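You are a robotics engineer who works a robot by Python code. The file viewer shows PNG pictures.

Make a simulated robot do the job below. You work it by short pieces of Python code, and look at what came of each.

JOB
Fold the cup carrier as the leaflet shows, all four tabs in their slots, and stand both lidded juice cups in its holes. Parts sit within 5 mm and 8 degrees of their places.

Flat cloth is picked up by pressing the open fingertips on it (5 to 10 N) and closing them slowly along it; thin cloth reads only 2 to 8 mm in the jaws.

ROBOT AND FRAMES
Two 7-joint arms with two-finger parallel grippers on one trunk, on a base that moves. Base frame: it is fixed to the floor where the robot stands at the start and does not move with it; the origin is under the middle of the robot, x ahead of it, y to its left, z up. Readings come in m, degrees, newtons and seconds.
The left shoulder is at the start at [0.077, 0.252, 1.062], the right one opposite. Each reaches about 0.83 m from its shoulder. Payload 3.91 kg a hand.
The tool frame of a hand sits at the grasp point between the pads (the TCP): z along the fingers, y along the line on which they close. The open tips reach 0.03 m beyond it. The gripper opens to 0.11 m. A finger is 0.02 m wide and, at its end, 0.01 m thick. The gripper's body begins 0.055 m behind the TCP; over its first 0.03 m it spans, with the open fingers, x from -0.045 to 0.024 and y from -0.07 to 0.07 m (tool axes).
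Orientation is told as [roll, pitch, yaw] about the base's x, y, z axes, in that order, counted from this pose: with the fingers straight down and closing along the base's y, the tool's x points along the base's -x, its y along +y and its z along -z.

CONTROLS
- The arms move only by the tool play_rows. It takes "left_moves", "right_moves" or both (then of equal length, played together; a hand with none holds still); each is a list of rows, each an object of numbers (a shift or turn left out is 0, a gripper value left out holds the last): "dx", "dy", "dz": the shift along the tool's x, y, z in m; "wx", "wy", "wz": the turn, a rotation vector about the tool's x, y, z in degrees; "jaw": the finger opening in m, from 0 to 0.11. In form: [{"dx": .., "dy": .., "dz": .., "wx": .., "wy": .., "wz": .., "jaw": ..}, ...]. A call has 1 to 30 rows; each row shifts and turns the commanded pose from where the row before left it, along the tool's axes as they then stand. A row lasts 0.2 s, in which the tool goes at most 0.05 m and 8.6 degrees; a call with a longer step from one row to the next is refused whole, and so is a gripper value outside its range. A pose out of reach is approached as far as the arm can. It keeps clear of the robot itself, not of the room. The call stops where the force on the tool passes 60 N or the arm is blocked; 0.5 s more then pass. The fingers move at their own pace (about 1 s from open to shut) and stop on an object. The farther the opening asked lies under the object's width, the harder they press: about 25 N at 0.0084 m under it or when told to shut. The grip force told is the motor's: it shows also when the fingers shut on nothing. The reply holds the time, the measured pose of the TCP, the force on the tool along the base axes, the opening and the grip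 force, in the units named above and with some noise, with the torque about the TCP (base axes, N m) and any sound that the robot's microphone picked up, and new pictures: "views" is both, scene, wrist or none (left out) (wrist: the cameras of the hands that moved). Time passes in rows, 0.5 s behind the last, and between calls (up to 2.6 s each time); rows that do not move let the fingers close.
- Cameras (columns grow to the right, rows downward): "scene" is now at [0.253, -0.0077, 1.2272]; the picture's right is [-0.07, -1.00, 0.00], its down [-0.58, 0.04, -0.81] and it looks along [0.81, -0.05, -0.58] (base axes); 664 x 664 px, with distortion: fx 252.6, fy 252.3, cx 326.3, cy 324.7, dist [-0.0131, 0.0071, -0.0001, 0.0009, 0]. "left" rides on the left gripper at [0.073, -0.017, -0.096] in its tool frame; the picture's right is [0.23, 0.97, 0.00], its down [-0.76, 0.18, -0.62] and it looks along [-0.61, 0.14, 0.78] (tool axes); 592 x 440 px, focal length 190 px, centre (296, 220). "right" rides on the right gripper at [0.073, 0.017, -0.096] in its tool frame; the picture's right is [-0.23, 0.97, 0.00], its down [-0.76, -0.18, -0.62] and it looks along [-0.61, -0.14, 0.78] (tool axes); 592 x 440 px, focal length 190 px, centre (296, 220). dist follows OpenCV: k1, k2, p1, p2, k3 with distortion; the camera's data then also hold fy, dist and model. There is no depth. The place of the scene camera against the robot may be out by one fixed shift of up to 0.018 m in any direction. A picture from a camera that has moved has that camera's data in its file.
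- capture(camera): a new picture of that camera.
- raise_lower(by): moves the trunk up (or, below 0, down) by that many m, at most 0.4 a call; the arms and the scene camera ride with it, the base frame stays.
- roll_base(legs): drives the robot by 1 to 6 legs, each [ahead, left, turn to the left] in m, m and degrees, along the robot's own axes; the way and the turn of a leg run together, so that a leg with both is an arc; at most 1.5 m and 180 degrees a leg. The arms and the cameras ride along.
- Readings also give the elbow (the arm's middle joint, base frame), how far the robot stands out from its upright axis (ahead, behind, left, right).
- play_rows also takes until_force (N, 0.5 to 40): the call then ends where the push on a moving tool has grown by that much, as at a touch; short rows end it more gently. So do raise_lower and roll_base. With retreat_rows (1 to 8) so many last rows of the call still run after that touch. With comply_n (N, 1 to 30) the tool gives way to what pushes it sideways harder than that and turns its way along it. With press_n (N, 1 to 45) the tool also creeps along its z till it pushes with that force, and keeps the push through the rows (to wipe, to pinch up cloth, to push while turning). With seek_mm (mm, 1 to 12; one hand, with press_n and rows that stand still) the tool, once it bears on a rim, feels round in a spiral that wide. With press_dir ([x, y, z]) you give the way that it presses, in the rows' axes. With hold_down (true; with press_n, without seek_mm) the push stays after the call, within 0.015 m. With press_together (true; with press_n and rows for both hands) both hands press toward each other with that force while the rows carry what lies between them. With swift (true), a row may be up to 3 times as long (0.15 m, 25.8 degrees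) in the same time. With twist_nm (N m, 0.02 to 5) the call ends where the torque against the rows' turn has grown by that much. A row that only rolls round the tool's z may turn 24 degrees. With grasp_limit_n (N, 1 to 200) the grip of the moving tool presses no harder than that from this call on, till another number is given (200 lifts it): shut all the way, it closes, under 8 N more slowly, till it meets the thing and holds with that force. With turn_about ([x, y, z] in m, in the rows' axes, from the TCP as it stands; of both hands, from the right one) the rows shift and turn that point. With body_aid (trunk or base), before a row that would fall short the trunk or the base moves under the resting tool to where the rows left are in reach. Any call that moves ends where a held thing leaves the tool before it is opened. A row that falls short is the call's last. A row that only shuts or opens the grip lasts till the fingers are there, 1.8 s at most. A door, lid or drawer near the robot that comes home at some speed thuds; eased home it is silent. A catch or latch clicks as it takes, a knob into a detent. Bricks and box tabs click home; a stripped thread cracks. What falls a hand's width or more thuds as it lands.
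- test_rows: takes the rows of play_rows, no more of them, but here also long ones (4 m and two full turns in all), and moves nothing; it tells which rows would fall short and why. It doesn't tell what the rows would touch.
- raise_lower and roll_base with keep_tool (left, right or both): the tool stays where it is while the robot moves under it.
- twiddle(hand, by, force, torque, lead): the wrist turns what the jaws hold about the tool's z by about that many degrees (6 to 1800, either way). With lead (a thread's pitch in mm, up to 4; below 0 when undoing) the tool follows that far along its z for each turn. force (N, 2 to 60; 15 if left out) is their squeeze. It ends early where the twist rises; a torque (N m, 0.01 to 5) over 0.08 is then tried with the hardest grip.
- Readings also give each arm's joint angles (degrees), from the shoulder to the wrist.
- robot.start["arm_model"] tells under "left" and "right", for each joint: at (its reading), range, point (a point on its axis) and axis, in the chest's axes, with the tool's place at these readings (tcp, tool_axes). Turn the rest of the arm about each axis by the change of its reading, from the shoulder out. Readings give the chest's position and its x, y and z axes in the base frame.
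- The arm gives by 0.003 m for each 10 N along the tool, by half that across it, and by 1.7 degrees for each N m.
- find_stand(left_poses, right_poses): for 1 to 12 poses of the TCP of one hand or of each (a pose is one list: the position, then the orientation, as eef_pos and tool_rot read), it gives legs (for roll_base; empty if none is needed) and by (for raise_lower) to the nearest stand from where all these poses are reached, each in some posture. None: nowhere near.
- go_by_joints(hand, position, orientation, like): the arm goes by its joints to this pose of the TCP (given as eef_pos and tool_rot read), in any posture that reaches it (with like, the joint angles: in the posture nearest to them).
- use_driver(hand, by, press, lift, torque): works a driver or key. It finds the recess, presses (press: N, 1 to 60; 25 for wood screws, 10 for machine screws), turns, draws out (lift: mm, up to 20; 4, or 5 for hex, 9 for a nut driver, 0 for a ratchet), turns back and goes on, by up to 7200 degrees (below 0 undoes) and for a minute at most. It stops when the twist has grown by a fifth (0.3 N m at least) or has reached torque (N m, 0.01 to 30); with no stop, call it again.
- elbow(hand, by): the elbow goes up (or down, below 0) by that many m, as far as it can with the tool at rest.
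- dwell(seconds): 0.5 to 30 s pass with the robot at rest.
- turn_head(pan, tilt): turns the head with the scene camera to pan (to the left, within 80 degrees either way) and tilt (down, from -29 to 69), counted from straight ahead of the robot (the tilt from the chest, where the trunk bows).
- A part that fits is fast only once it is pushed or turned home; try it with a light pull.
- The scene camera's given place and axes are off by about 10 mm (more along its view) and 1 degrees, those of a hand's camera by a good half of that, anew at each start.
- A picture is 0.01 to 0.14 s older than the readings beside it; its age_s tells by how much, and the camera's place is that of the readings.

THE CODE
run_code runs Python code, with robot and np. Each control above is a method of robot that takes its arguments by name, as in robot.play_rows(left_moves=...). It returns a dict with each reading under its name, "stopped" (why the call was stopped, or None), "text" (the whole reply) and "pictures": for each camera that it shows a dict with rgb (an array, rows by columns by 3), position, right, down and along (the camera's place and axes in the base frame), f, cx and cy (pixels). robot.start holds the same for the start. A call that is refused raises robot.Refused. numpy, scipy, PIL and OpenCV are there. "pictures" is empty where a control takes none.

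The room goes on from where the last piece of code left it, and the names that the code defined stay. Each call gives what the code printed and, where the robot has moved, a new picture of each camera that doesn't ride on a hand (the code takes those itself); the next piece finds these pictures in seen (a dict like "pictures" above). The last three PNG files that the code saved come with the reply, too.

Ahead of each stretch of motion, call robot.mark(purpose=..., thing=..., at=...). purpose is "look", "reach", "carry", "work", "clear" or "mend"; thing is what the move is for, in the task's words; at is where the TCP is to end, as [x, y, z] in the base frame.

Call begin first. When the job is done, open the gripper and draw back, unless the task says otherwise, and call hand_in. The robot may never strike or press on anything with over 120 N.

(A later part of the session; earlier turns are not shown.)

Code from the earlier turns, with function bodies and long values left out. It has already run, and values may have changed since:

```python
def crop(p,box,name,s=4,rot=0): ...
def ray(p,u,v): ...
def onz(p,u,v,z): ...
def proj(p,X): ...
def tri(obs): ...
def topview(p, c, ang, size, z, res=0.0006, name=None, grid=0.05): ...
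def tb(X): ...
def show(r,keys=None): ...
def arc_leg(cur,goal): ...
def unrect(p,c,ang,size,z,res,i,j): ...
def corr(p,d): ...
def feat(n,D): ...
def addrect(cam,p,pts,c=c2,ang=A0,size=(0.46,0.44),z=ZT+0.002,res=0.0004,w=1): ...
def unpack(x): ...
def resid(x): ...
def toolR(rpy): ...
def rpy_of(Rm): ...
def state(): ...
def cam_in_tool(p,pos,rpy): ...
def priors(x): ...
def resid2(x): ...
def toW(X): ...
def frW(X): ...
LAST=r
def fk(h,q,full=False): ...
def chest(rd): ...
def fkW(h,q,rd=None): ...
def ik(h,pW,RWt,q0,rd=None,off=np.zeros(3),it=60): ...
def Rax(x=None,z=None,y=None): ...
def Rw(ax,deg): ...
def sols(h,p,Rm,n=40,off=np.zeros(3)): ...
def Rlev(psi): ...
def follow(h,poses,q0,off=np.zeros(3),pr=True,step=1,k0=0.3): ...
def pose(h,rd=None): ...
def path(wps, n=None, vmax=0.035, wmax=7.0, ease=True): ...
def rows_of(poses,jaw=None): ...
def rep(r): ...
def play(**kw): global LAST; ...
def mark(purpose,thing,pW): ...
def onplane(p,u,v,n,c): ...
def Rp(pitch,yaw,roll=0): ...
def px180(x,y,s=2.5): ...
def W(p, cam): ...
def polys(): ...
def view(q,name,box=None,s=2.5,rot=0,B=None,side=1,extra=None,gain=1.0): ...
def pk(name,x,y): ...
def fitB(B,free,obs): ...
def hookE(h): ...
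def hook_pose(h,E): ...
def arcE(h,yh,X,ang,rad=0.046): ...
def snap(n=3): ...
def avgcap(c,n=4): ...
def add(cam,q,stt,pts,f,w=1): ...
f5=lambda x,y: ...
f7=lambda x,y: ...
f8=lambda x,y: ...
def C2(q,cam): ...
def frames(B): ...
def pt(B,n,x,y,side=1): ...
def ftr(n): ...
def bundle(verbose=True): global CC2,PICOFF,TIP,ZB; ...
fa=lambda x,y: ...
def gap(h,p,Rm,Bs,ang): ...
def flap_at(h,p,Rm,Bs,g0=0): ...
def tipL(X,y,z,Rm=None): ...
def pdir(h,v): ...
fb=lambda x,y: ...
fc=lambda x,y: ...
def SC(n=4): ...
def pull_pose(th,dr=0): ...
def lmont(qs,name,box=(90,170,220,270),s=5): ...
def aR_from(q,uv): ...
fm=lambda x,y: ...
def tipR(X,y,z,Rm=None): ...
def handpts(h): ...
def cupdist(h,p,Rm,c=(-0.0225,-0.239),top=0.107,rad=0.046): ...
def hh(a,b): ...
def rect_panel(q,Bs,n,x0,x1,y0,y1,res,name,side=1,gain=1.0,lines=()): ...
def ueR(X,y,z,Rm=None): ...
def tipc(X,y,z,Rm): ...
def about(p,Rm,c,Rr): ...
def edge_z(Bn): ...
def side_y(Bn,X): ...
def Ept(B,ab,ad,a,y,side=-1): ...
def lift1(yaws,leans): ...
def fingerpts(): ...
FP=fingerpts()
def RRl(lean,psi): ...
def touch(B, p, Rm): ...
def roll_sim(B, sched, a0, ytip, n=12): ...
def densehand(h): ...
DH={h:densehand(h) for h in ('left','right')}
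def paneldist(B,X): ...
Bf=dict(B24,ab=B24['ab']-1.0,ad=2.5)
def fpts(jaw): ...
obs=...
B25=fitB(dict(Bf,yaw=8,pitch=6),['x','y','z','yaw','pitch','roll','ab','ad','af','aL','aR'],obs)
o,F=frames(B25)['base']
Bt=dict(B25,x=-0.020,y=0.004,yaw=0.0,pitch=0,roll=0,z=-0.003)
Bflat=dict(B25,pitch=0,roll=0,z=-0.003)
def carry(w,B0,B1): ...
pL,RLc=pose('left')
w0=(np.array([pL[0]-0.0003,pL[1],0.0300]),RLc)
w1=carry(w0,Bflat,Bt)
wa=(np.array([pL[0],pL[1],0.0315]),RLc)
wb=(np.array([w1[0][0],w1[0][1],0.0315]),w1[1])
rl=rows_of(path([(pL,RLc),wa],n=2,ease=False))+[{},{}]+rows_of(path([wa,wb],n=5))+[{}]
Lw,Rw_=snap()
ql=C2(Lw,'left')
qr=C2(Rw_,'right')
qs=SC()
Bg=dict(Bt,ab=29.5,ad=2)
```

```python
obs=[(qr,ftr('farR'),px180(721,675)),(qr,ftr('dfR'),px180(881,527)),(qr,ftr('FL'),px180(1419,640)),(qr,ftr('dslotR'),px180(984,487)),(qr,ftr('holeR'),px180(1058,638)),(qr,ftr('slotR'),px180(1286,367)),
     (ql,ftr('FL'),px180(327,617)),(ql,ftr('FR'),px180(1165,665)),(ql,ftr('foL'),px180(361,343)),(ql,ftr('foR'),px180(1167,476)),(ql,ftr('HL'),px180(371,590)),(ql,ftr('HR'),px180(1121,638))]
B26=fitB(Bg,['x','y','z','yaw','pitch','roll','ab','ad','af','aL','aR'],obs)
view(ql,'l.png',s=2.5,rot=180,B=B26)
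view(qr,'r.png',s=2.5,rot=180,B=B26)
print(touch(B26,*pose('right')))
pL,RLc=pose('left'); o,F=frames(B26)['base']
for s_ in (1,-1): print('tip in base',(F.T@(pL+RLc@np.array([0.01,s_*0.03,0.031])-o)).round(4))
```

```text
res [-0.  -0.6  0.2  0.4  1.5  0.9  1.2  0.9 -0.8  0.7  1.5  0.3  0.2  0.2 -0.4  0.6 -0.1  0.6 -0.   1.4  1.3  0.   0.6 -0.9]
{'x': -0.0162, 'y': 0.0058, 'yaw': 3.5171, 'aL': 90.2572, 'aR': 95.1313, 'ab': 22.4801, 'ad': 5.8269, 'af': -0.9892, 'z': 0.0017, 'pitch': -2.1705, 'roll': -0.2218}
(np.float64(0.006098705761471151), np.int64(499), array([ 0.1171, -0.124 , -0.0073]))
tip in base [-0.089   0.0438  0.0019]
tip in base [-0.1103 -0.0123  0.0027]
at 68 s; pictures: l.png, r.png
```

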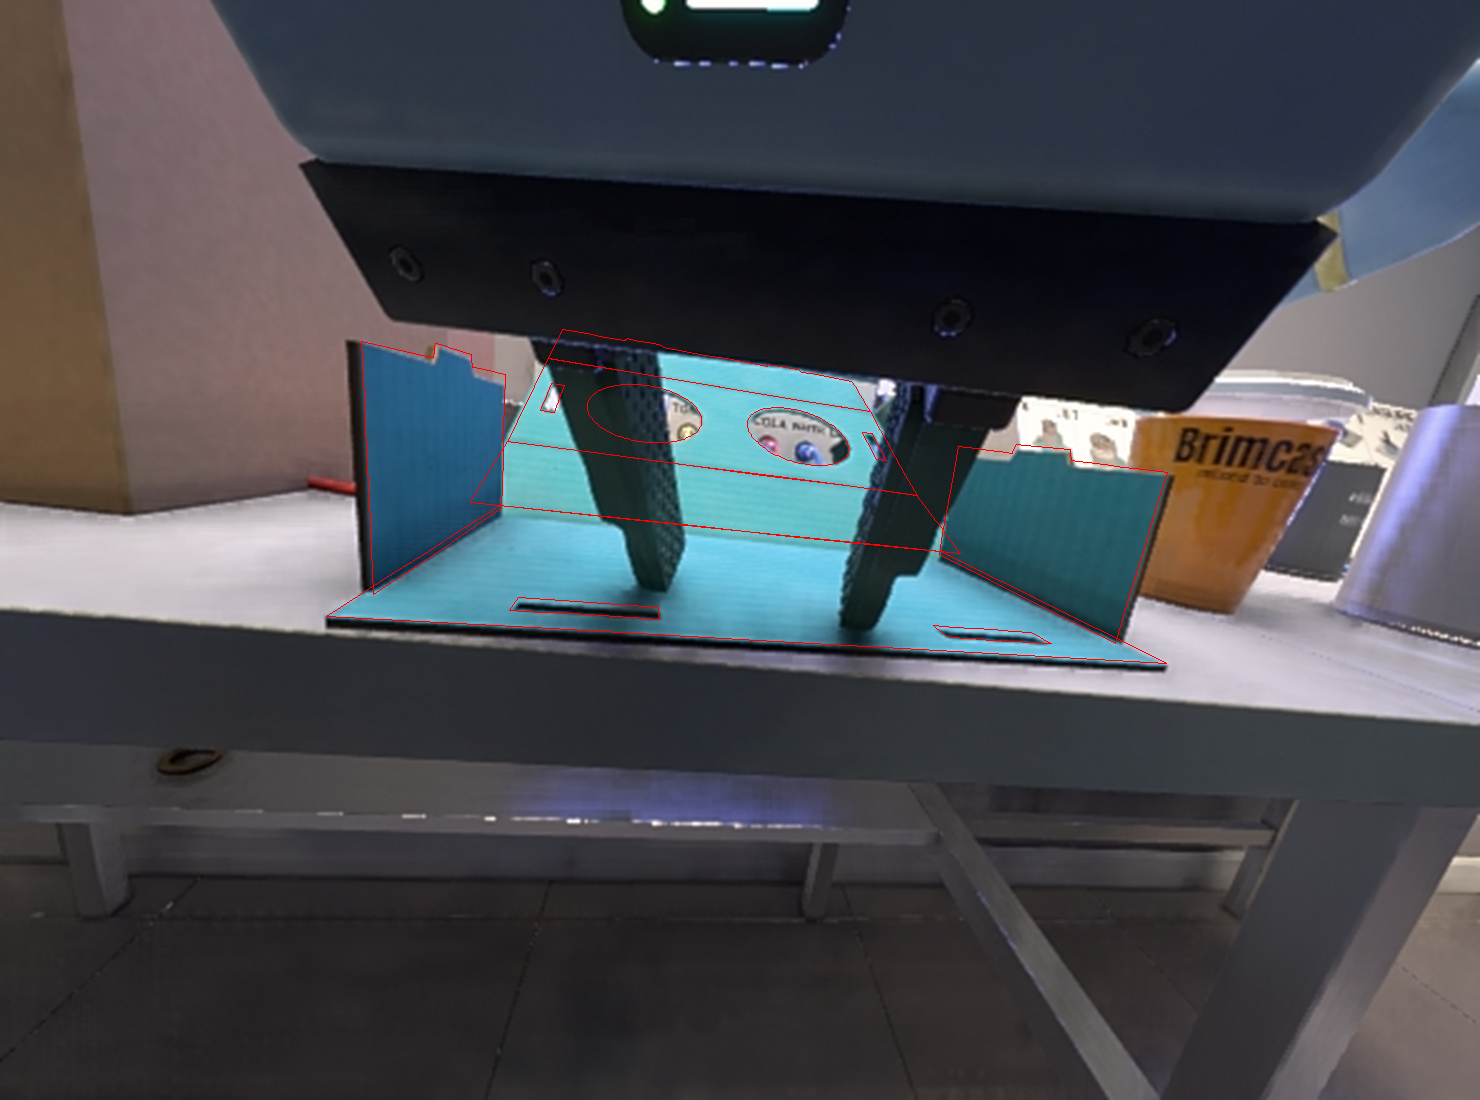

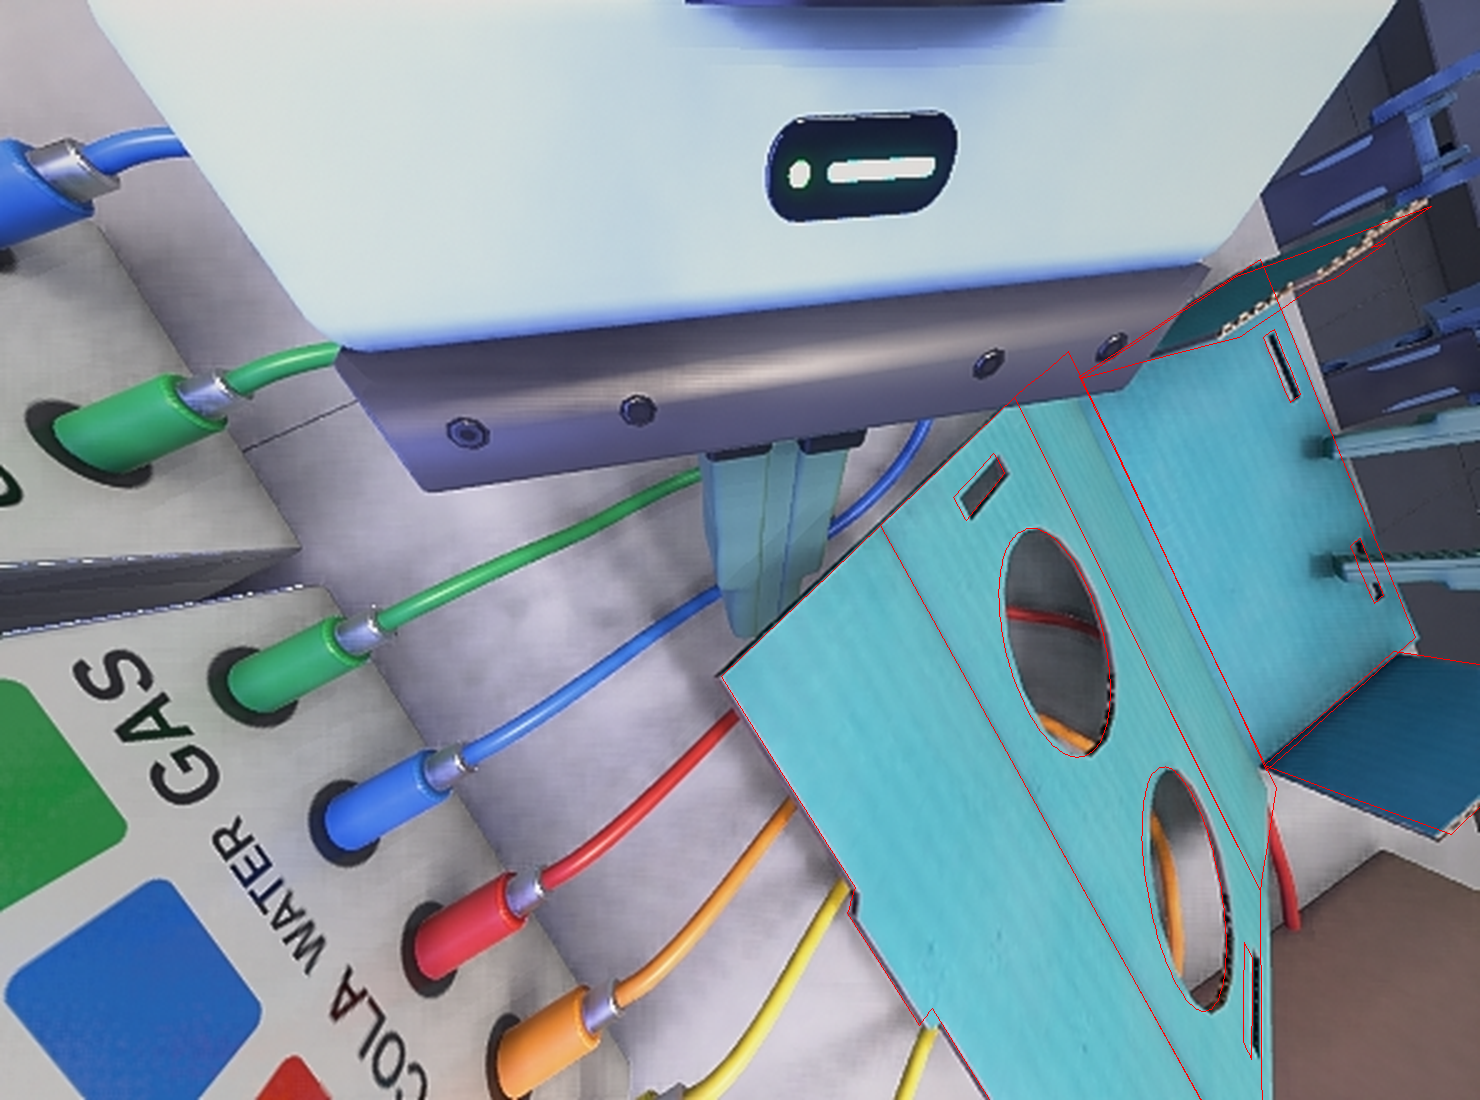

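```python
B26=fitB(dict(Bg,pitch=0,roll=0),['x','y','z','yaw','ab','ad','af','aL','aR'],obs)
print(touch(B26,*pose('right')))
yb=B26['yaw']
sched=[(B26['ab'],B26['ad'],42,-18),(45,13,48,-7),(58,20,52,0+yb),(70,22,52,4+yb),(90,27,46,8+yb),(90,45,38,8+yb),(90,62,28,5+yb),(90,80,18,yb),(90,90,15,yb)]
for a0,yt in [(0.135,-0.098),(0.128,-0.099)]:
    RS=roll_sim(B26,sched,a0,yt)
    for r in RS[::6]: print(np.round(r[2:4]),r[0].round(3),r[4].round(3),r[5].round(3),np.round(cupdist('right',r[0],r[1])[0],3),min(paneldist(dict(B26,ab=r[2],ad=r[3]),r[0]+DH['right']@r[1].T).values()))
    Q=follow('right',[(r[0],r[1]) for r in RS[:25:3]],LAST['right_joint angles'],step=1)
```

```text
res [-0.  -0.2  0.  -0.1  0.3  1.4  1.3  0.7 -0.9  1.3  2.2  0.4  0.2  0.9 -0.1  0.8 -0.1  0.9 -0.1  0.6  1.2 -0.2  1.1 -1.4]
{'x': -0.0163, 'y': 0.006, 'yaw': 3.8502, 'aL': 88.9791, 'aR': 92.0824, 'ab': 28.1425, 'ad': 2.0459, 'af': -2.3843, 'z': -0.0026, 'pitch': 0, 'roll': 0}
(np.float64(0.00592567482314243), np.int64(502), array([ 0.1184, -0.1239, -0.0071]))
[28.  2.] [ 0.181 -0.098  0.064] [ 0.01  -0.016 -0.031] [ 0.135 -0.124 -0.001] 0.086 0.02
[37.  8.] [ 0.157 -0.097  0.099] [ 0.01  -0.016 -0.031] [ 0.135 -0.124 -0.001] 0.07 0.015
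[45. 13.] [ 0.125 -0.095  0.127] [ 0.01  -0.016 -0.031] [ 0.135 -0.124 -0.001] 0.061 0.012
[52. 16.] [ 0.097 -0.095  0.143] [ 0.01  -0.016 -0.031] [ 0.135 -0.124 -0.001] 0.057 0.01
[58. 20.] [ 0.067 -0.094  0.155] [ 0.01  -0.016 -0.031] [ 0.135 -0.124 -0.001] 0.054 0.01
[64. 21.] [ 0.045 -0.095  0.161] [ 0.01  -0.016 -0.031] [ 0.135 -0.124 -0.001] 0.056 0.01
[70. 22.] [ 0.025 -0.096  0.164] [ 0.01  -0.016  0.003] [ 0.114 -0.097 -0.001] 0.056 0.01
[80. 24.] [-0.006 -0.097  0.164] [-0.01  -0.01   0.031] [ 0.08  -0.088 -0.001] 0.056 0.009
[90. 27.] [-0.033 -0.097  0.16 ] [-0.01  -0.01   0.031] [ 0.08  -0.088 -0.001] 0.056 0.008
[90. 36.] [-0.044 -0.096  0.154] [-0.01  -0.01   0.031] [ 0.08  -0.088 -0.001] 0.058 0.011
[90. 45.] [-0.054 -0.094  0.147] [-0.01  -0.01   0.031] [ 0.08  -0.088 -0.001] 0.058 0.019
[90. 54.] [-0.062 -0.092  0.139] [-0.01  -0.01   0.031] [ 0.08  -0.088 -0.001] 0.059 0.029
[90. 62.] [-0.069 -0.09   0.13 ] [-0.01  -0.01   0.031] [ 0.08  -0.088 -0.001] 0.059 0.04
[90. 71.] [-0.075 -0.088  0.119] [-0.01  -0.01   0.031] [ 0.08  -0.088 -0.001] 0.059 0.051
[90. 80.] [-0.079 -0.086  0.107] [-0.01  -0.01   0.031] [ 0.08  -0.088 -0.001] 0.059 0.063
[90. 85.] [-0.08  -0.085  0.1  ] [-0.01  -0.01   0.031] [ 0.08  -0.088 -0.001] 0.057 0.07
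[90. 90.] [-0.08  -0.085  0.093] [-0.01  -0.01   0.031] [ 0.08  -0.088 -0.001] 0.056 0.076
0 [ 98.   2. -79.  11. -61.  63. -76.] 0.0023 [-0.16 -0.24  0.27]
1 [ 98.  10. -80.  28. -62.  61. -70.] 0.0001 [-0.16 -0.29  0.27]
2 [ 98.  15. -79.  38. -63.  61. -67.] 0.0002 [-0.16 -0.32  0.27]
3 [ 98.  19. -78.  45. -62.  61. -66.] 0.0001 [-0.17 -0.34  0.27]
4 [ 98.  23. -77.  52. -62.  62. -65.] 0.0 [-0.17 -0.36  0.27]
5 [ 98.  25. -77.  56. -61.  63. -66.] 0.0 [-0.18 -0.37  0.27]
6 [ 97.  26. -76.  59. -60.  64. -66.] 0.0 [-0.18 -0.38  0.27]
7 [ 97.  28. -75.  63. -60.  65. -67.] 0.0 [-0.18 -0.39  0.27]
8 [ 96.  30. -74.  66. -59.  66. -67.] 0.0 [-0.19 -0.4   0.27]
[28.  2.] [ 0.175 -0.1    0.062] [ 0.01  -0.016 -0.029] [ 0.128 -0.124 -0.001] 0.079 0.021
[37.  8.] [ 0.151 -0.098  0.095] [ 0.01  -0.016 -0.029] [ 0.128 -0.124 -0.001] 0.064 0.016
[45. 13.] [ 0.121 -0.097  0.122] [ 0.01  -0.016 -0.029] [ 0.128 -0.124 -0.001] 0.055 0.013
[52. 16.] [ 0.095 -0.096  0.138] [ 0.01  -0.016 -0.029] [ 0.128 -0.124 -0.001] 0.051 0.012
[58. 20.] [ 0.066 -0.095  0.149] [ 0.01  -0.016 -0.029] [ 0.128 -0.124 -0.001] 0.048 0.012
[64. 21.] [ 0.045 -0.096  0.154] [ 0.01  -0.016 -0.029] [ 0.128 -0.124 -0.001] 0.05 0.011
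[70. 22.] [ 0.025 -0.097  0.157] [ 0.01  -0.016  0.003] [ 0.108 -0.098 -0.001] 0.05 0.011
[80. 24.] [-0.004 -0.098  0.158] [-0.01  -0.01   0.031] [ 0.074 -0.089 -0.001] 0.05 0.01
[90. 27.] [-0.03  -0.098  0.154] [-0.01  -0.01   0.031] [ 0.074 -0.089 -0.001] 0.051 0.01
[90. 36.] [-0.04  -0.097  0.149] [-0.01  -0.01   0.031] [ 0.074 -0.089 -0.001] 0.053 0.008
[90. 45.] [-0.049 -0.095  0.143] [-0.01  -0.01   0.031] [ 0.074 -0.089 -0.001] 0.053 0.02
[90. 54.] [-0.057 -0.093  0.136] [-0.01  -0.01   0.031] [ 0.074 -0.089 -0.001] 0.055 0.03
[90. 62.] [-0.064 -0.091  0.127] [-0.01  -0.01   0.031] [ 0.074 -0.089 -0.001] 0.056 0.041
[90. 71.] [-0.069 -0.089  0.117] [-0.01  -0.01   0.031] [ 0.074 -0.089 -0.001] 0.056 0.052
[90. 80.] [-0.073 -0.087  0.106] [-0.01  -0.01   0.031] [ 0.074 -0.089 -0.001] 0.056 0.064
[90. 85.] [-0.074 -0.086  0.099] [-0.01  -0.01   0.031] [ 0.074 -0.089 -0.001] 0.055 0.071
[90. 90.] [-0.074 -0.085  0.093] [-0.01  -0.01   0.031] [ 0.074 -0.089 -0.001] 0.054 0.077
0 [ 97.   8. -80.  22. -63.  60. -71.] 0.0001 [-0.16 -0.28  0.26]
1 [ 97.  13. -80.  33. -63.  60. -67.] 0.0 [-0.16 -0.31  0.27]
2 [ 97.  17. -79.  41. -63.  60. -66.] 0.0001 [-0.17 -0.33  0.27]
3 [ 97.  21. -79.  48. -63.  61. -65.] 0.0 [-0.17 -0.35  0.27]
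4 [ 97.  24. -78.  54. -62.  61. -65.] 0.0 [-0.18 -0.37  0.27]
5 [ 97.  25. -77.  57. -61.  62. -66.] 0.0 [-0.18 -0.38  0.27]
6 [ 97.  27. -76.  60. -61.  64. -66.] 0.0 [-0.18 -0.39  0.27]
7 [ 96.  28. -75.  63. -60.  65. -67.] 0.0 [-0.19 -0.39  0.27]
8 [ 96.  30. -74.  66. -59.  66. -68.] 0.0 [-0.19 -0.4   0.27]
at 68 s; pictures: none, as the robot has not moved
```

```python
pR,RRc=pose('right')
sched=[(B26['ab'],B26['ad'],42,-18),(45,13,47,-8),(58,20,50,-1+yb),(70,22,50,3+yb),(87,27,44,7+yb),(89,36,38,8+yb)]
RS=roll_sim(B26,sched,0.138,-0.106)
PP=[]
for k,r in enumerate(RS):
    F=frames(dict(B26,ab=r[2],ad=r[3]))['deck'][1]; s=min(1,k/22)
    PP.append((r[0]-F[:,0]*0.018*(1-s),r[1]))
for k in range(0,len(RS),4):
    r=RS[k]; Bk=dict(B26,ab=r[2],ad=r[3]); g,i,Xd=touch(Bk,*PP[k])
    print(k,np.round(r[2:4]),PP[k][0].round(3),FP[i].round(3),Xd.round(3),np.round(cupdist('right',*PP[k])[0],3),min(paneldist(Bk,PP[k][0]+DH['right']@r[1].T).values()))
n0=frames(B26)['deck'][1][:,2]
wps=[(pR,RRc),(PP[0][0]-0.003*n0,PP[0][1])]+PP[3::3]
P=path(wps,vmax=0.018); print(len(P),(wps[1][0]-pR).round(4))
Q=follow('right',P,LAST['right_joint angles'],step=2)
print([round(touch(B26,*w)[0],4) for w in P[:4]])
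pL,RLc=pose('left'); print(paneldist(dict(B26,ab=89,ad=36),pL+DH['left']@RLc.T),hh((pL,RLc),P[-1]))
```

```text
0 [28.  2.] [ 0.166 -0.107  0.066] [ 0.01  -0.016 -0.018] [ 0.12  -0.124 -0.001] 0.069 0.032
4 [34.  6.] [ 0.154 -0.106  0.089] [ 0.01  -0.016 -0.018] [ 0.123 -0.124 -0.001] 0.061 0.028
8 [39.  9.] [ 0.139 -0.106  0.111] [ 0.01  -0.016 -0.018] [ 0.127 -0.124 -0.001] 0.058 0.024
12 [45. 13.] [ 0.121 -0.106  0.131] [ 0.01  -0.016 -0.018] [ 0.13  -0.124 -0.001] 0.057 0.022
16 [49. 15.] [ 0.105 -0.105  0.145] [ 0.01  -0.016 -0.018] [ 0.133 -0.124 -0.001] 0.057 0.02
20 [54. 18.] [ 0.088 -0.105  0.157] [ 0.01  -0.016 -0.018] [ 0.136 -0.124 -0.001] 0.059 0.02
24 [58. 20.] [ 0.069 -0.105  0.165] [ 0.01  -0.016 -0.018] [ 0.138 -0.124 -0.001] 0.062 0.019
28 [62. 21.] [ 0.054 -0.106  0.169] [ 0.01  -0.016 -0.018] [ 0.138 -0.124 -0.001] 0.064 0.019
32 [66. 21.] [ 0.039 -0.106  0.172] [ 0.01  -0.016 -0.018] [ 0.138 -0.124 -0.001] 0.066 0.019
36 [70. 22.] [ 0.025 -0.107  0.174] [ 0.01  -0.016  0.003] [ 0.124 -0.108 -0.001] 0.065 0.019
40 [76. 24.] [ 0.005 -0.108  0.174] [-0.01  -0.016  0.003] [ 0.109 -0.121 -0.001] 0.067 0.018
44 [81. 25.] [-0.013 -0.108  0.173] [-0.01  -0.01   0.031] [ 0.09  -0.1   -0.001] 0.068 0.017
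48 [87. 27.] [-0.029 -0.108  0.171] [-0.01  -0.01   0.031] [ 0.09  -0.1   -0.001] 0.069 0.018
52 [88. 30.] [-0.035 -0.107  0.169] [-0.01  -0.01   0.031] [ 0.09  -0.1   -0.001] 0.07 0.018
56 [88. 33.] [-0.041 -0.106  0.166] [-0.01  -0.01   0.031] [ 0.09  -0.1   -0.001] 0.07 0.02
60 [89. 36.] [-0.047 -0.106  0.164] [-0.01  -0.01   0.031] [ 0.09  -0.1   -0.001] 0.071 0.021
21 [ 0.0024  0.0075 -0.0055]
0 [ 97.  15. -82.  35. -64.  58. -64.] 0.0 [-0.17 -0.32  0.26]
2 [ 97.  14. -81.  35. -64.  58. -66.] 0.0001 [-0.17 -0.31  0.26]
4 [ 97.  19. -79.  43. -65.  59. -64.] 0.0 [-0.17 -0.34  0.27]
6 [ 98.  22. -78.  51. -64.  61. -63.] 0.0 [-0.17 -0.36  0.27]
8 [ 98.  26. -77.  58. -63.  63. -63.] 0.0 [-0.18 -0.38  0.28]
10 [ 98.  29. -75.  64. -61.  66. -64.] 0.0 [-0.18 -0.4   0.28]
12 [ 97.  33. -74.  71. -60.  67. -64.] 0.0 [-0.19 -0.42  0.28]
14 [ 97.  36. -74.  79. -60.  67. -62.] 0.0 [-0.2  -0.44  0.28]
16 [ 98.  39. -76.  87. -62.  67. -58.] 0.0 [-0.21 -0.45  0.28]
18 [ 98.  41. -77.  93. -65.  67. -55.] 0.0002 [-0.22 -0.46  0.29]
20 [100.  41. -80.  98. -70.  68. -50.] 0.0 [-0.22 -0.46  0.3 ]
[np.float64(0.0059), np.float64(0.003), np.float64(-0.0045), np.float64(-0.0191)]
{'back': 0.096, 'deck': 0.046, 'front': 0.047, 'L': 0.023, 'R': 0.083} 0.14356708101558774
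at 68 s; pictures: none, as the robot has not moved
```

```python
mark('work','back wall and deck of the cup carrier',P[-1][0])
play(right_moves=rows_of(P)); CR=P[-1]
Lw,Rw_=snap(); ql=C2(Lw,'left'); qr=C2(Rw_,'right'); qs=SC()
Bg=dict(B26,ab=89,ad=36,af=2)
view(qs,'s.png',box=(180,200,480,500),s=3.3,B=Bg)
view(ql,'l.png',s=2.5,rot=180,B=Bg)
view(qr,'r.png',s=2.5,rot=180,B=Bg,side=-1)
```

```text
t=72.8 stopped=None
 left: p=[-0.1307  0.0179  0.0299] rpy=[  0.1 -39.2 -17.7] F=[ 3.  -2.8 18.3] T=[ 0.02 -0.32 -0.19] jaw=0.0498 g=0.0 q=[  98   24 -110  124 -155   78  -85]
 right: p=[-0.0471 -0.1059  0.1638] rpy=[  0.7  37.7 -78. ] F=[3.1 0.1 0.5] T=[ 0.02 -0.07 -0.01] jaw=0.0 g=19.5 q=[105  42 -86  98 -67  64 -51] ["right joints allow a turn about the tool's z of: [260.0, -120.0]"]
at 73 s; pictures: scene, s.png, l.png, r.png
```

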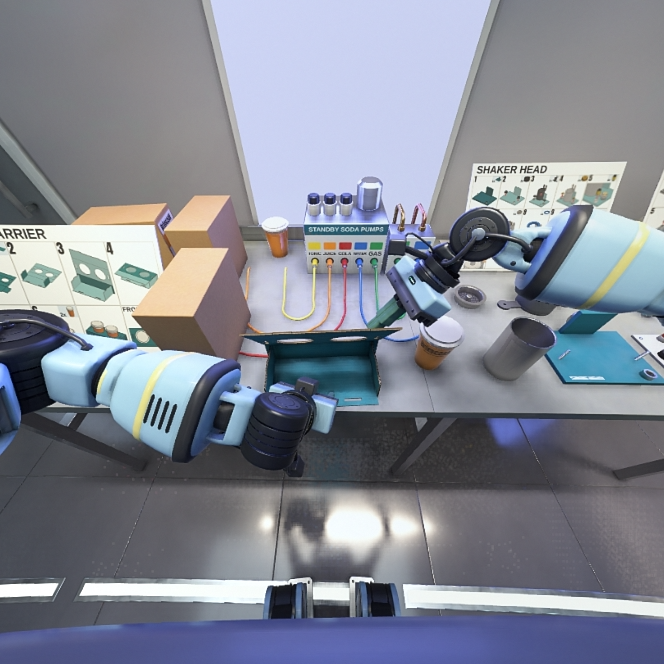

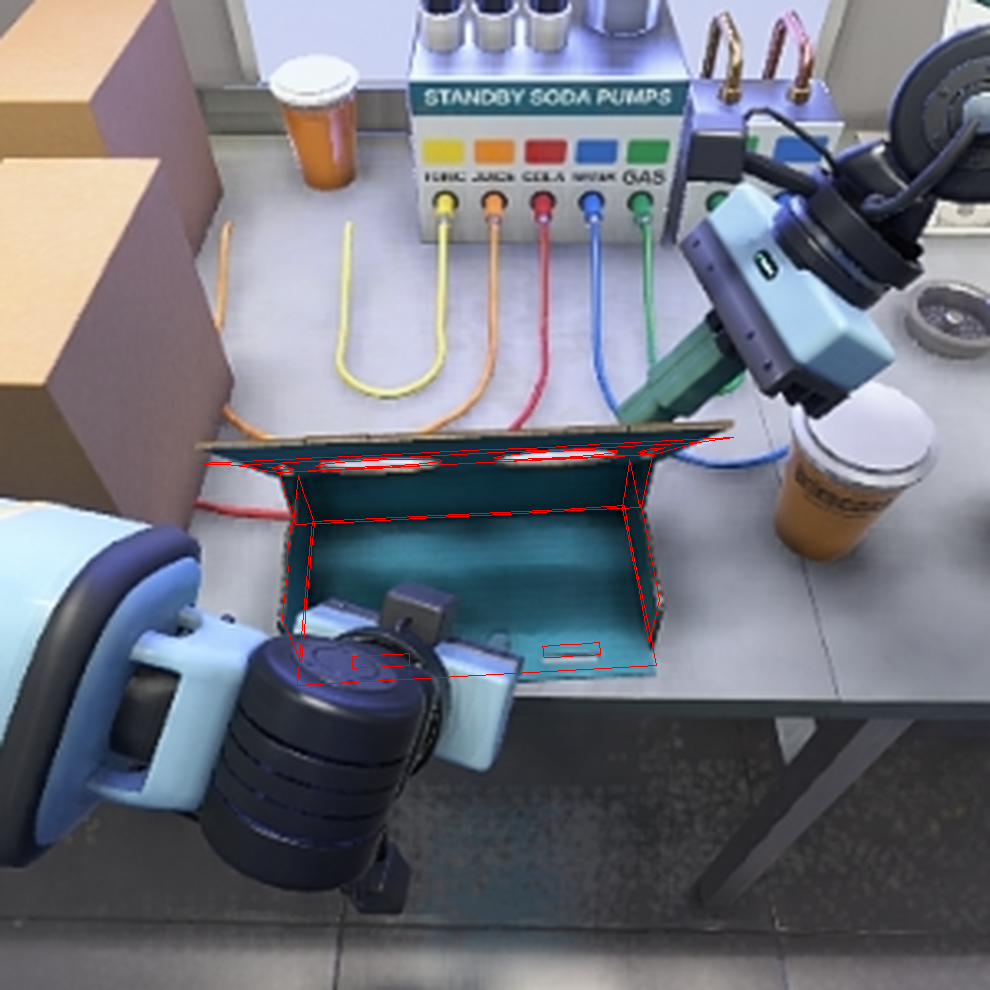

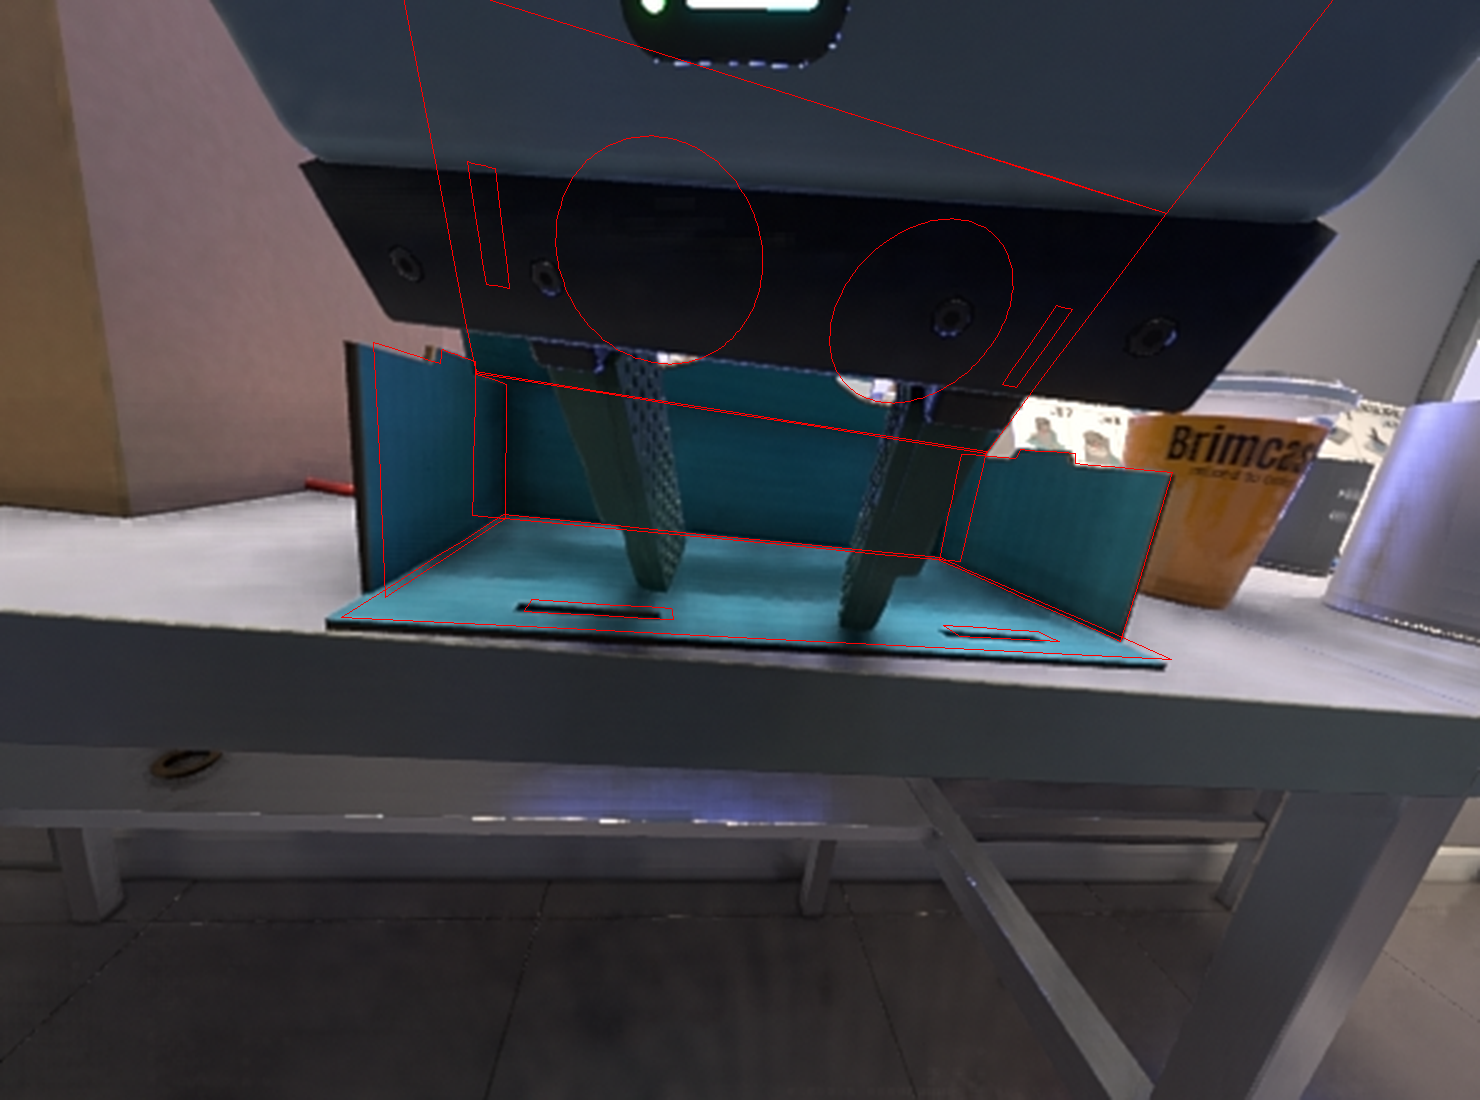

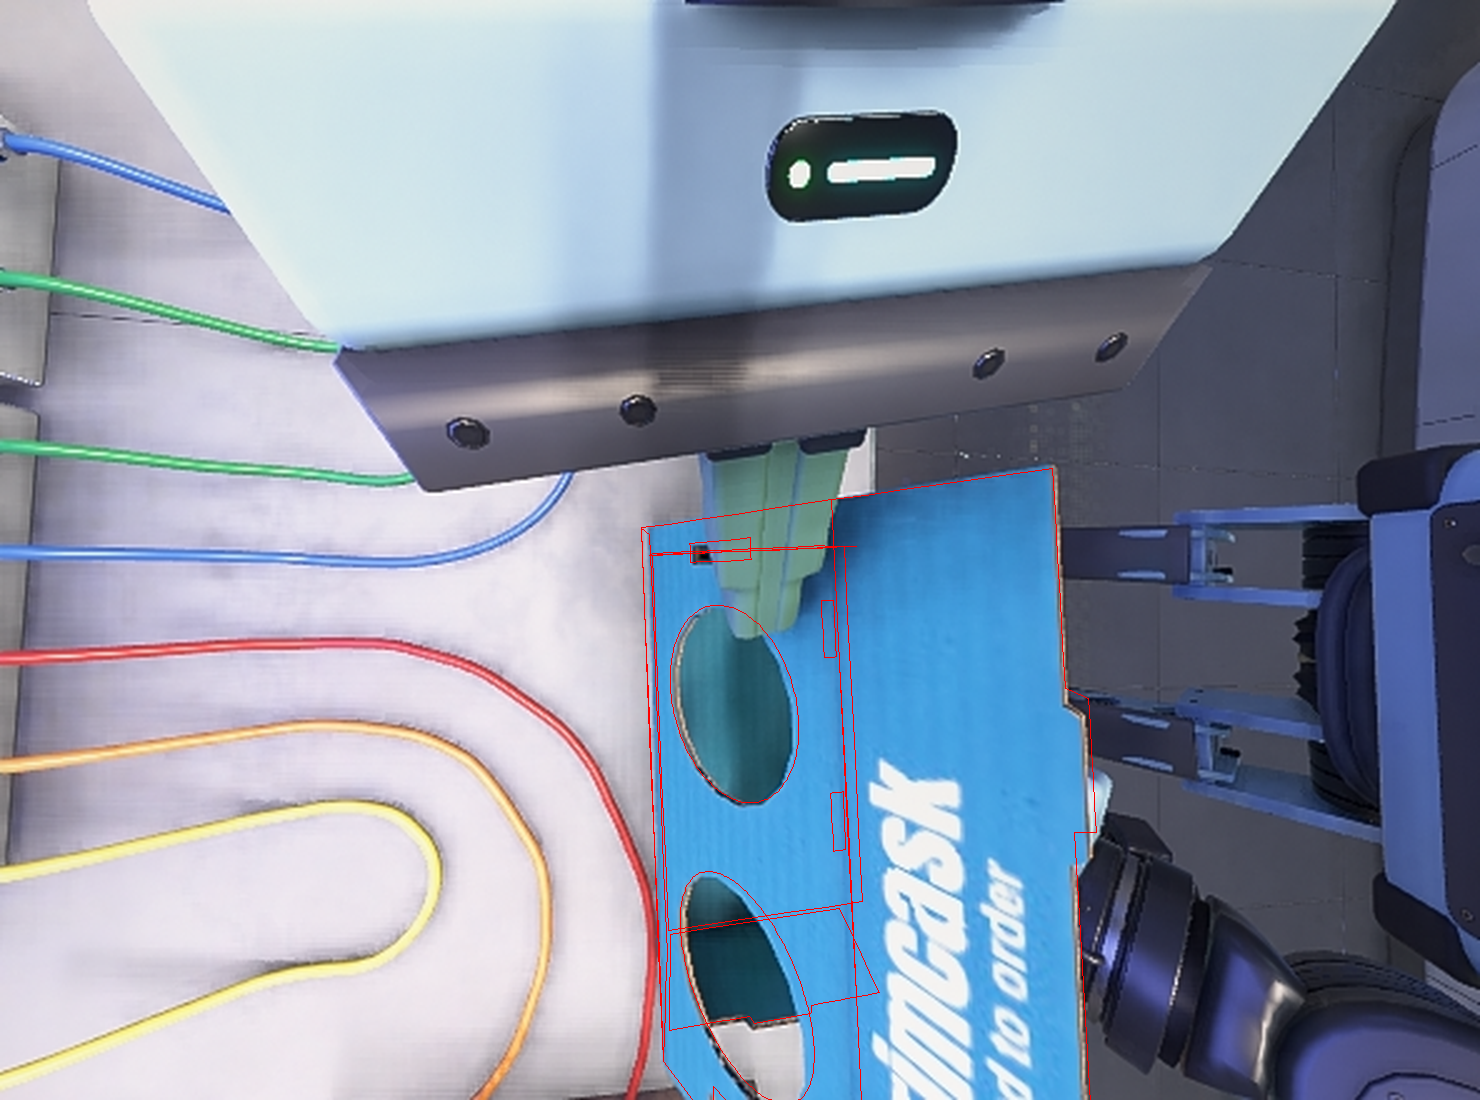

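```python
obs=[(qr,ftr('farR-'),px180(1052,466)),(qr,ftr('bdR-'),px180(643,529)),(qr,ftr('holeR-'),px180(733,706)),
     (ql,ftr('FL'),px180(327,620)),(ql,ftr('FR'),px180(1165,663)),(ql,ftr('foL'),px180(358,343)),(ql,ftr('foR'),px180(1168,473)),(ql,ftr('HL'),px180(371,592)),(ql,ftr('HR'),px180(1120,636)),
     (qs,ftr('farL'),pk('s.png',198,447)),(qs,ftr('farR'),pk('s.png',731,424)),(qs,ftr('FR'),pk('s.png',655,675))]
B27=fitB(Bg,['x','y','z','yaw','ab','ad','af','aL','aR'],obs)
print(touch(B27,*pose('right')))
view(ql,'l.png',box=(60,150,500,340),s=3.3,rot=180,B=B27,gain=1.6)
view(qr,'r.png',s=2.5,rot=180,B=B27,side=-1)
r=robot.dwell(seconds=0.5); LAST=r; rep(r)
```

```text
res [ 0.8 -2.4 -2.  -1.   0.7  0.4 -1.5  0.2 -1.6  1.2 -0.1  0.9 -0.   0.3 -0.1 -1.  -0.5 -1.2 -0.9  0.8 -0.2 -0.3 -0.3 -2.8]
{'x': -0.017, 'y': 0.0078, 'yaw': 3.9794, 'aL': 88.0168, 'aR': 92.756, 'ab': 91.6147, 'ad': 32.2446, 'af': -4.2934, 'z': -0.0028, 'pitch': 0, 'roll': 0}
(np.float64(0.0007839623452451103), np.int64(56), array([ 0.0878, -0.1016, -0.0019]))
t=73.3 stopped=None
 left: p=[-0.1308  0.018   0.0299] rpy=[  0.  -39.2 -17.7] F=[ 1.9 -2.5 18.5] T=[-0.01 -0.32 -0.11] jaw=0.0498 g=0.0 q=[  98   24 -110  124 -155   78  -85]
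 right: p=[-0.0471 -0.1059  0.1638] rpy=[  0.6  37.7 -78. ] F=[ 2.9 -0.4  0. ] T=[ 0.01 -0.12 -0.02] jaw=0.0 g=19.4 q=[105  42 -86  98 -67  64 -51]
at 73 s; pictures: scene, l.png, r.png
```

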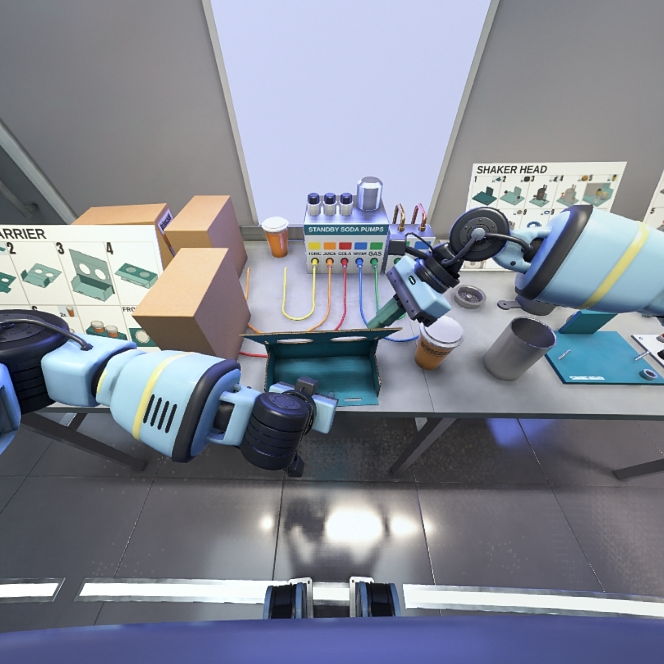

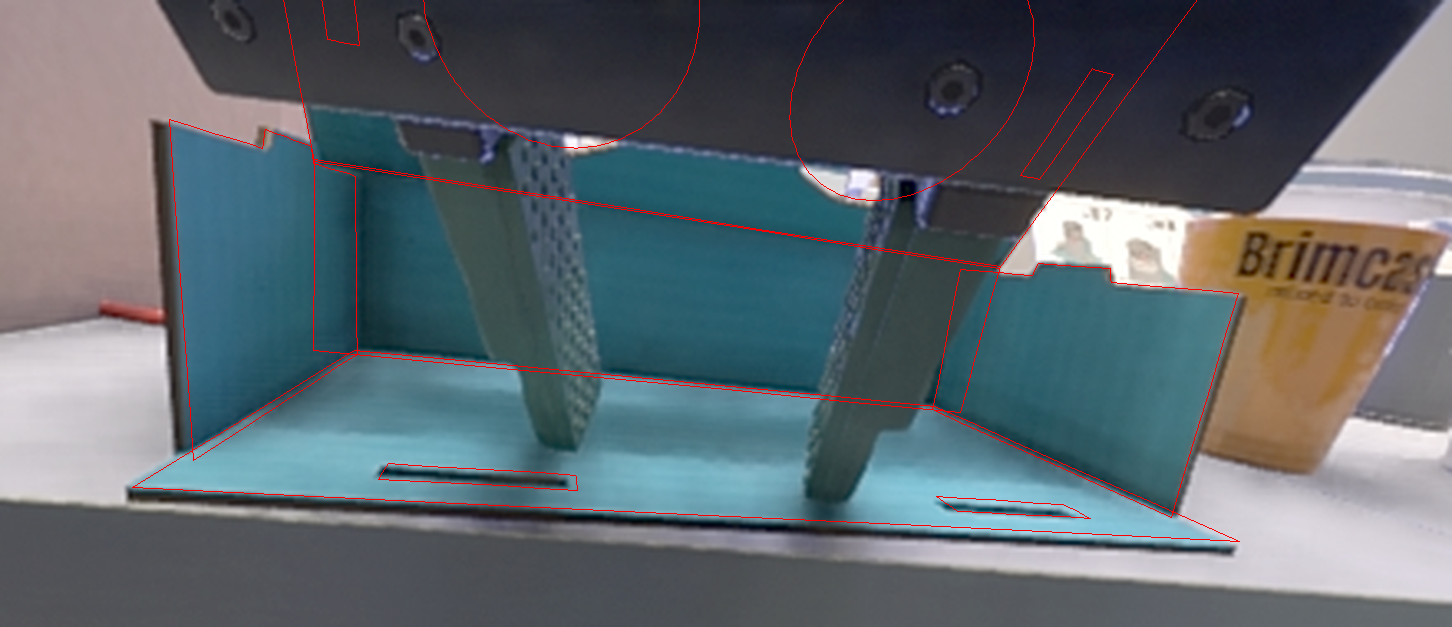

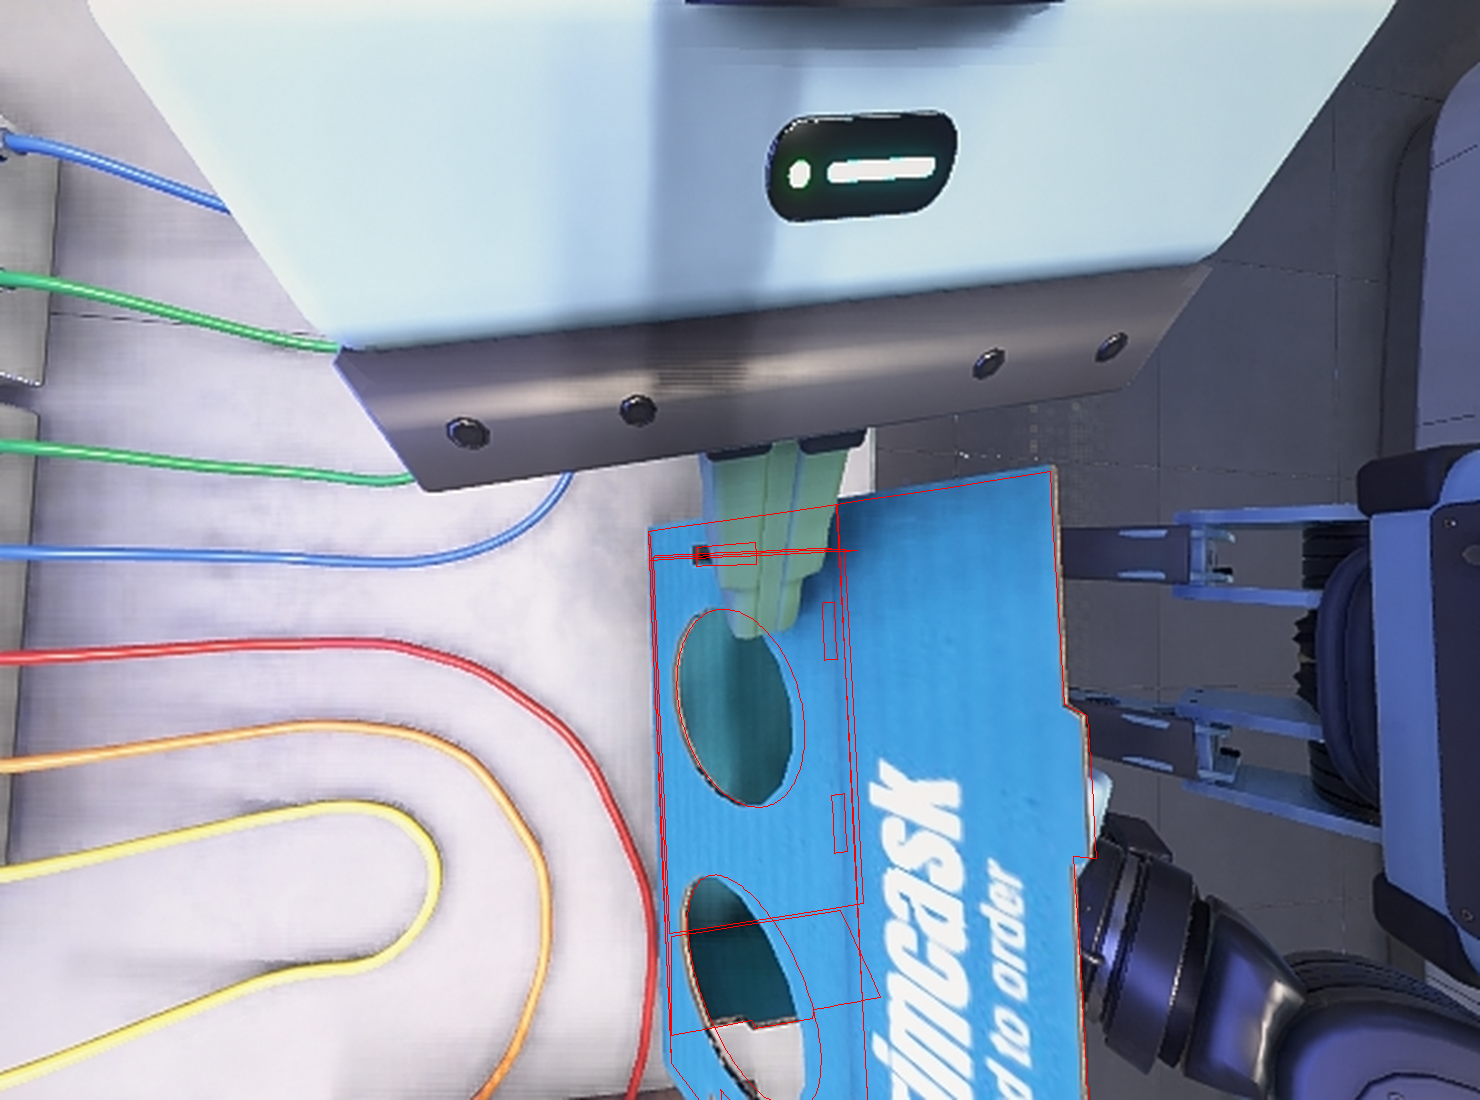

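```python
cn=np.array([-0.01,-0.01,0.031])
def deckpath(B,cur,a,y,sched,n=None,vmax=0.008):
    p,Rm=cur; c=p+Rm@cn; E0=pt(B,'deck',a,y,-1); wps=[cur]
    for ab,ad,ln,ps in sched:
        R_=RRl(ln,ps); wps.append((c+pt(dict(B,ab=ab,ad=ad),'deck',a,y,-1)-E0-R_@cn,R_))
    return path(wps,n=n,vmax=vmax)
B27b=dict(B27,ab=90,ad=33.8)
P=deckpath(B27b,pose('right'),0.088,-0.1016,[(89,40,36,11),(88.2,46,34,10.5),(87.5,52,31,10)],n=6)
pL,RLc=pose('left'); print(paneldist(dict(B27b,ab=87.5,ad=52,af=2),pL+DH['left']@RLc.T),(P[-1][0]-P[0][0]).round(4))
mark('work','deck of the cup carrier',P[-1][0])
play(right_moves=rows_of(P)+[{},{}]); CR=P[-1]
Lw,Rw_=snap(); ql=C2(Lw,'left'); qr=C2(Rw_,'right'); qs=SC()
Bg=dict(B27b,ab=87.5,ad=52,af=-2)
view(qs,'s.png',box=(180,200,480,500),s=3.3,B=Bg)
view(ql,'l.png',box=(60,150,500,340),s=3.3,rot=180,B=Bg,gain=1.6)
view(qr,'r.png',s=2.5,rot=180,B=Bg,side=-1)
```

```text
{'back': 0.099, 'deck': 0.023, 'front': 0.019, 'L': 0.025, 'R': 0.081} [-0.0161  0.0022 -0.0148]
t=75.0 stopped=None
 left: p=[-0.1308  0.0181  0.0299] rpy=[  0.  -39.2 -17.7] F=[ 2.6 -1.5 18.1] T=[-0.06 -0.27 -0.11] jaw=0.0498 g=0.0 q=[  98   24 -110  124 -155   78  -85]
 right: p=[-0.0628 -0.1041  0.1498] rpy=[ -0.3  31.4 -80.5] F=[-0.3  1.5  3.2] T=[ 0.03 -0.01  0.  ] jaw=0.0 g=20.1 q=[107  42 -90 102 -73  64 -42] ["right joints allow a turn about the tool's z of: [250.0, -130.0]"]
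at 75 s; pictures: scene, s.png, l.png, r.png
```

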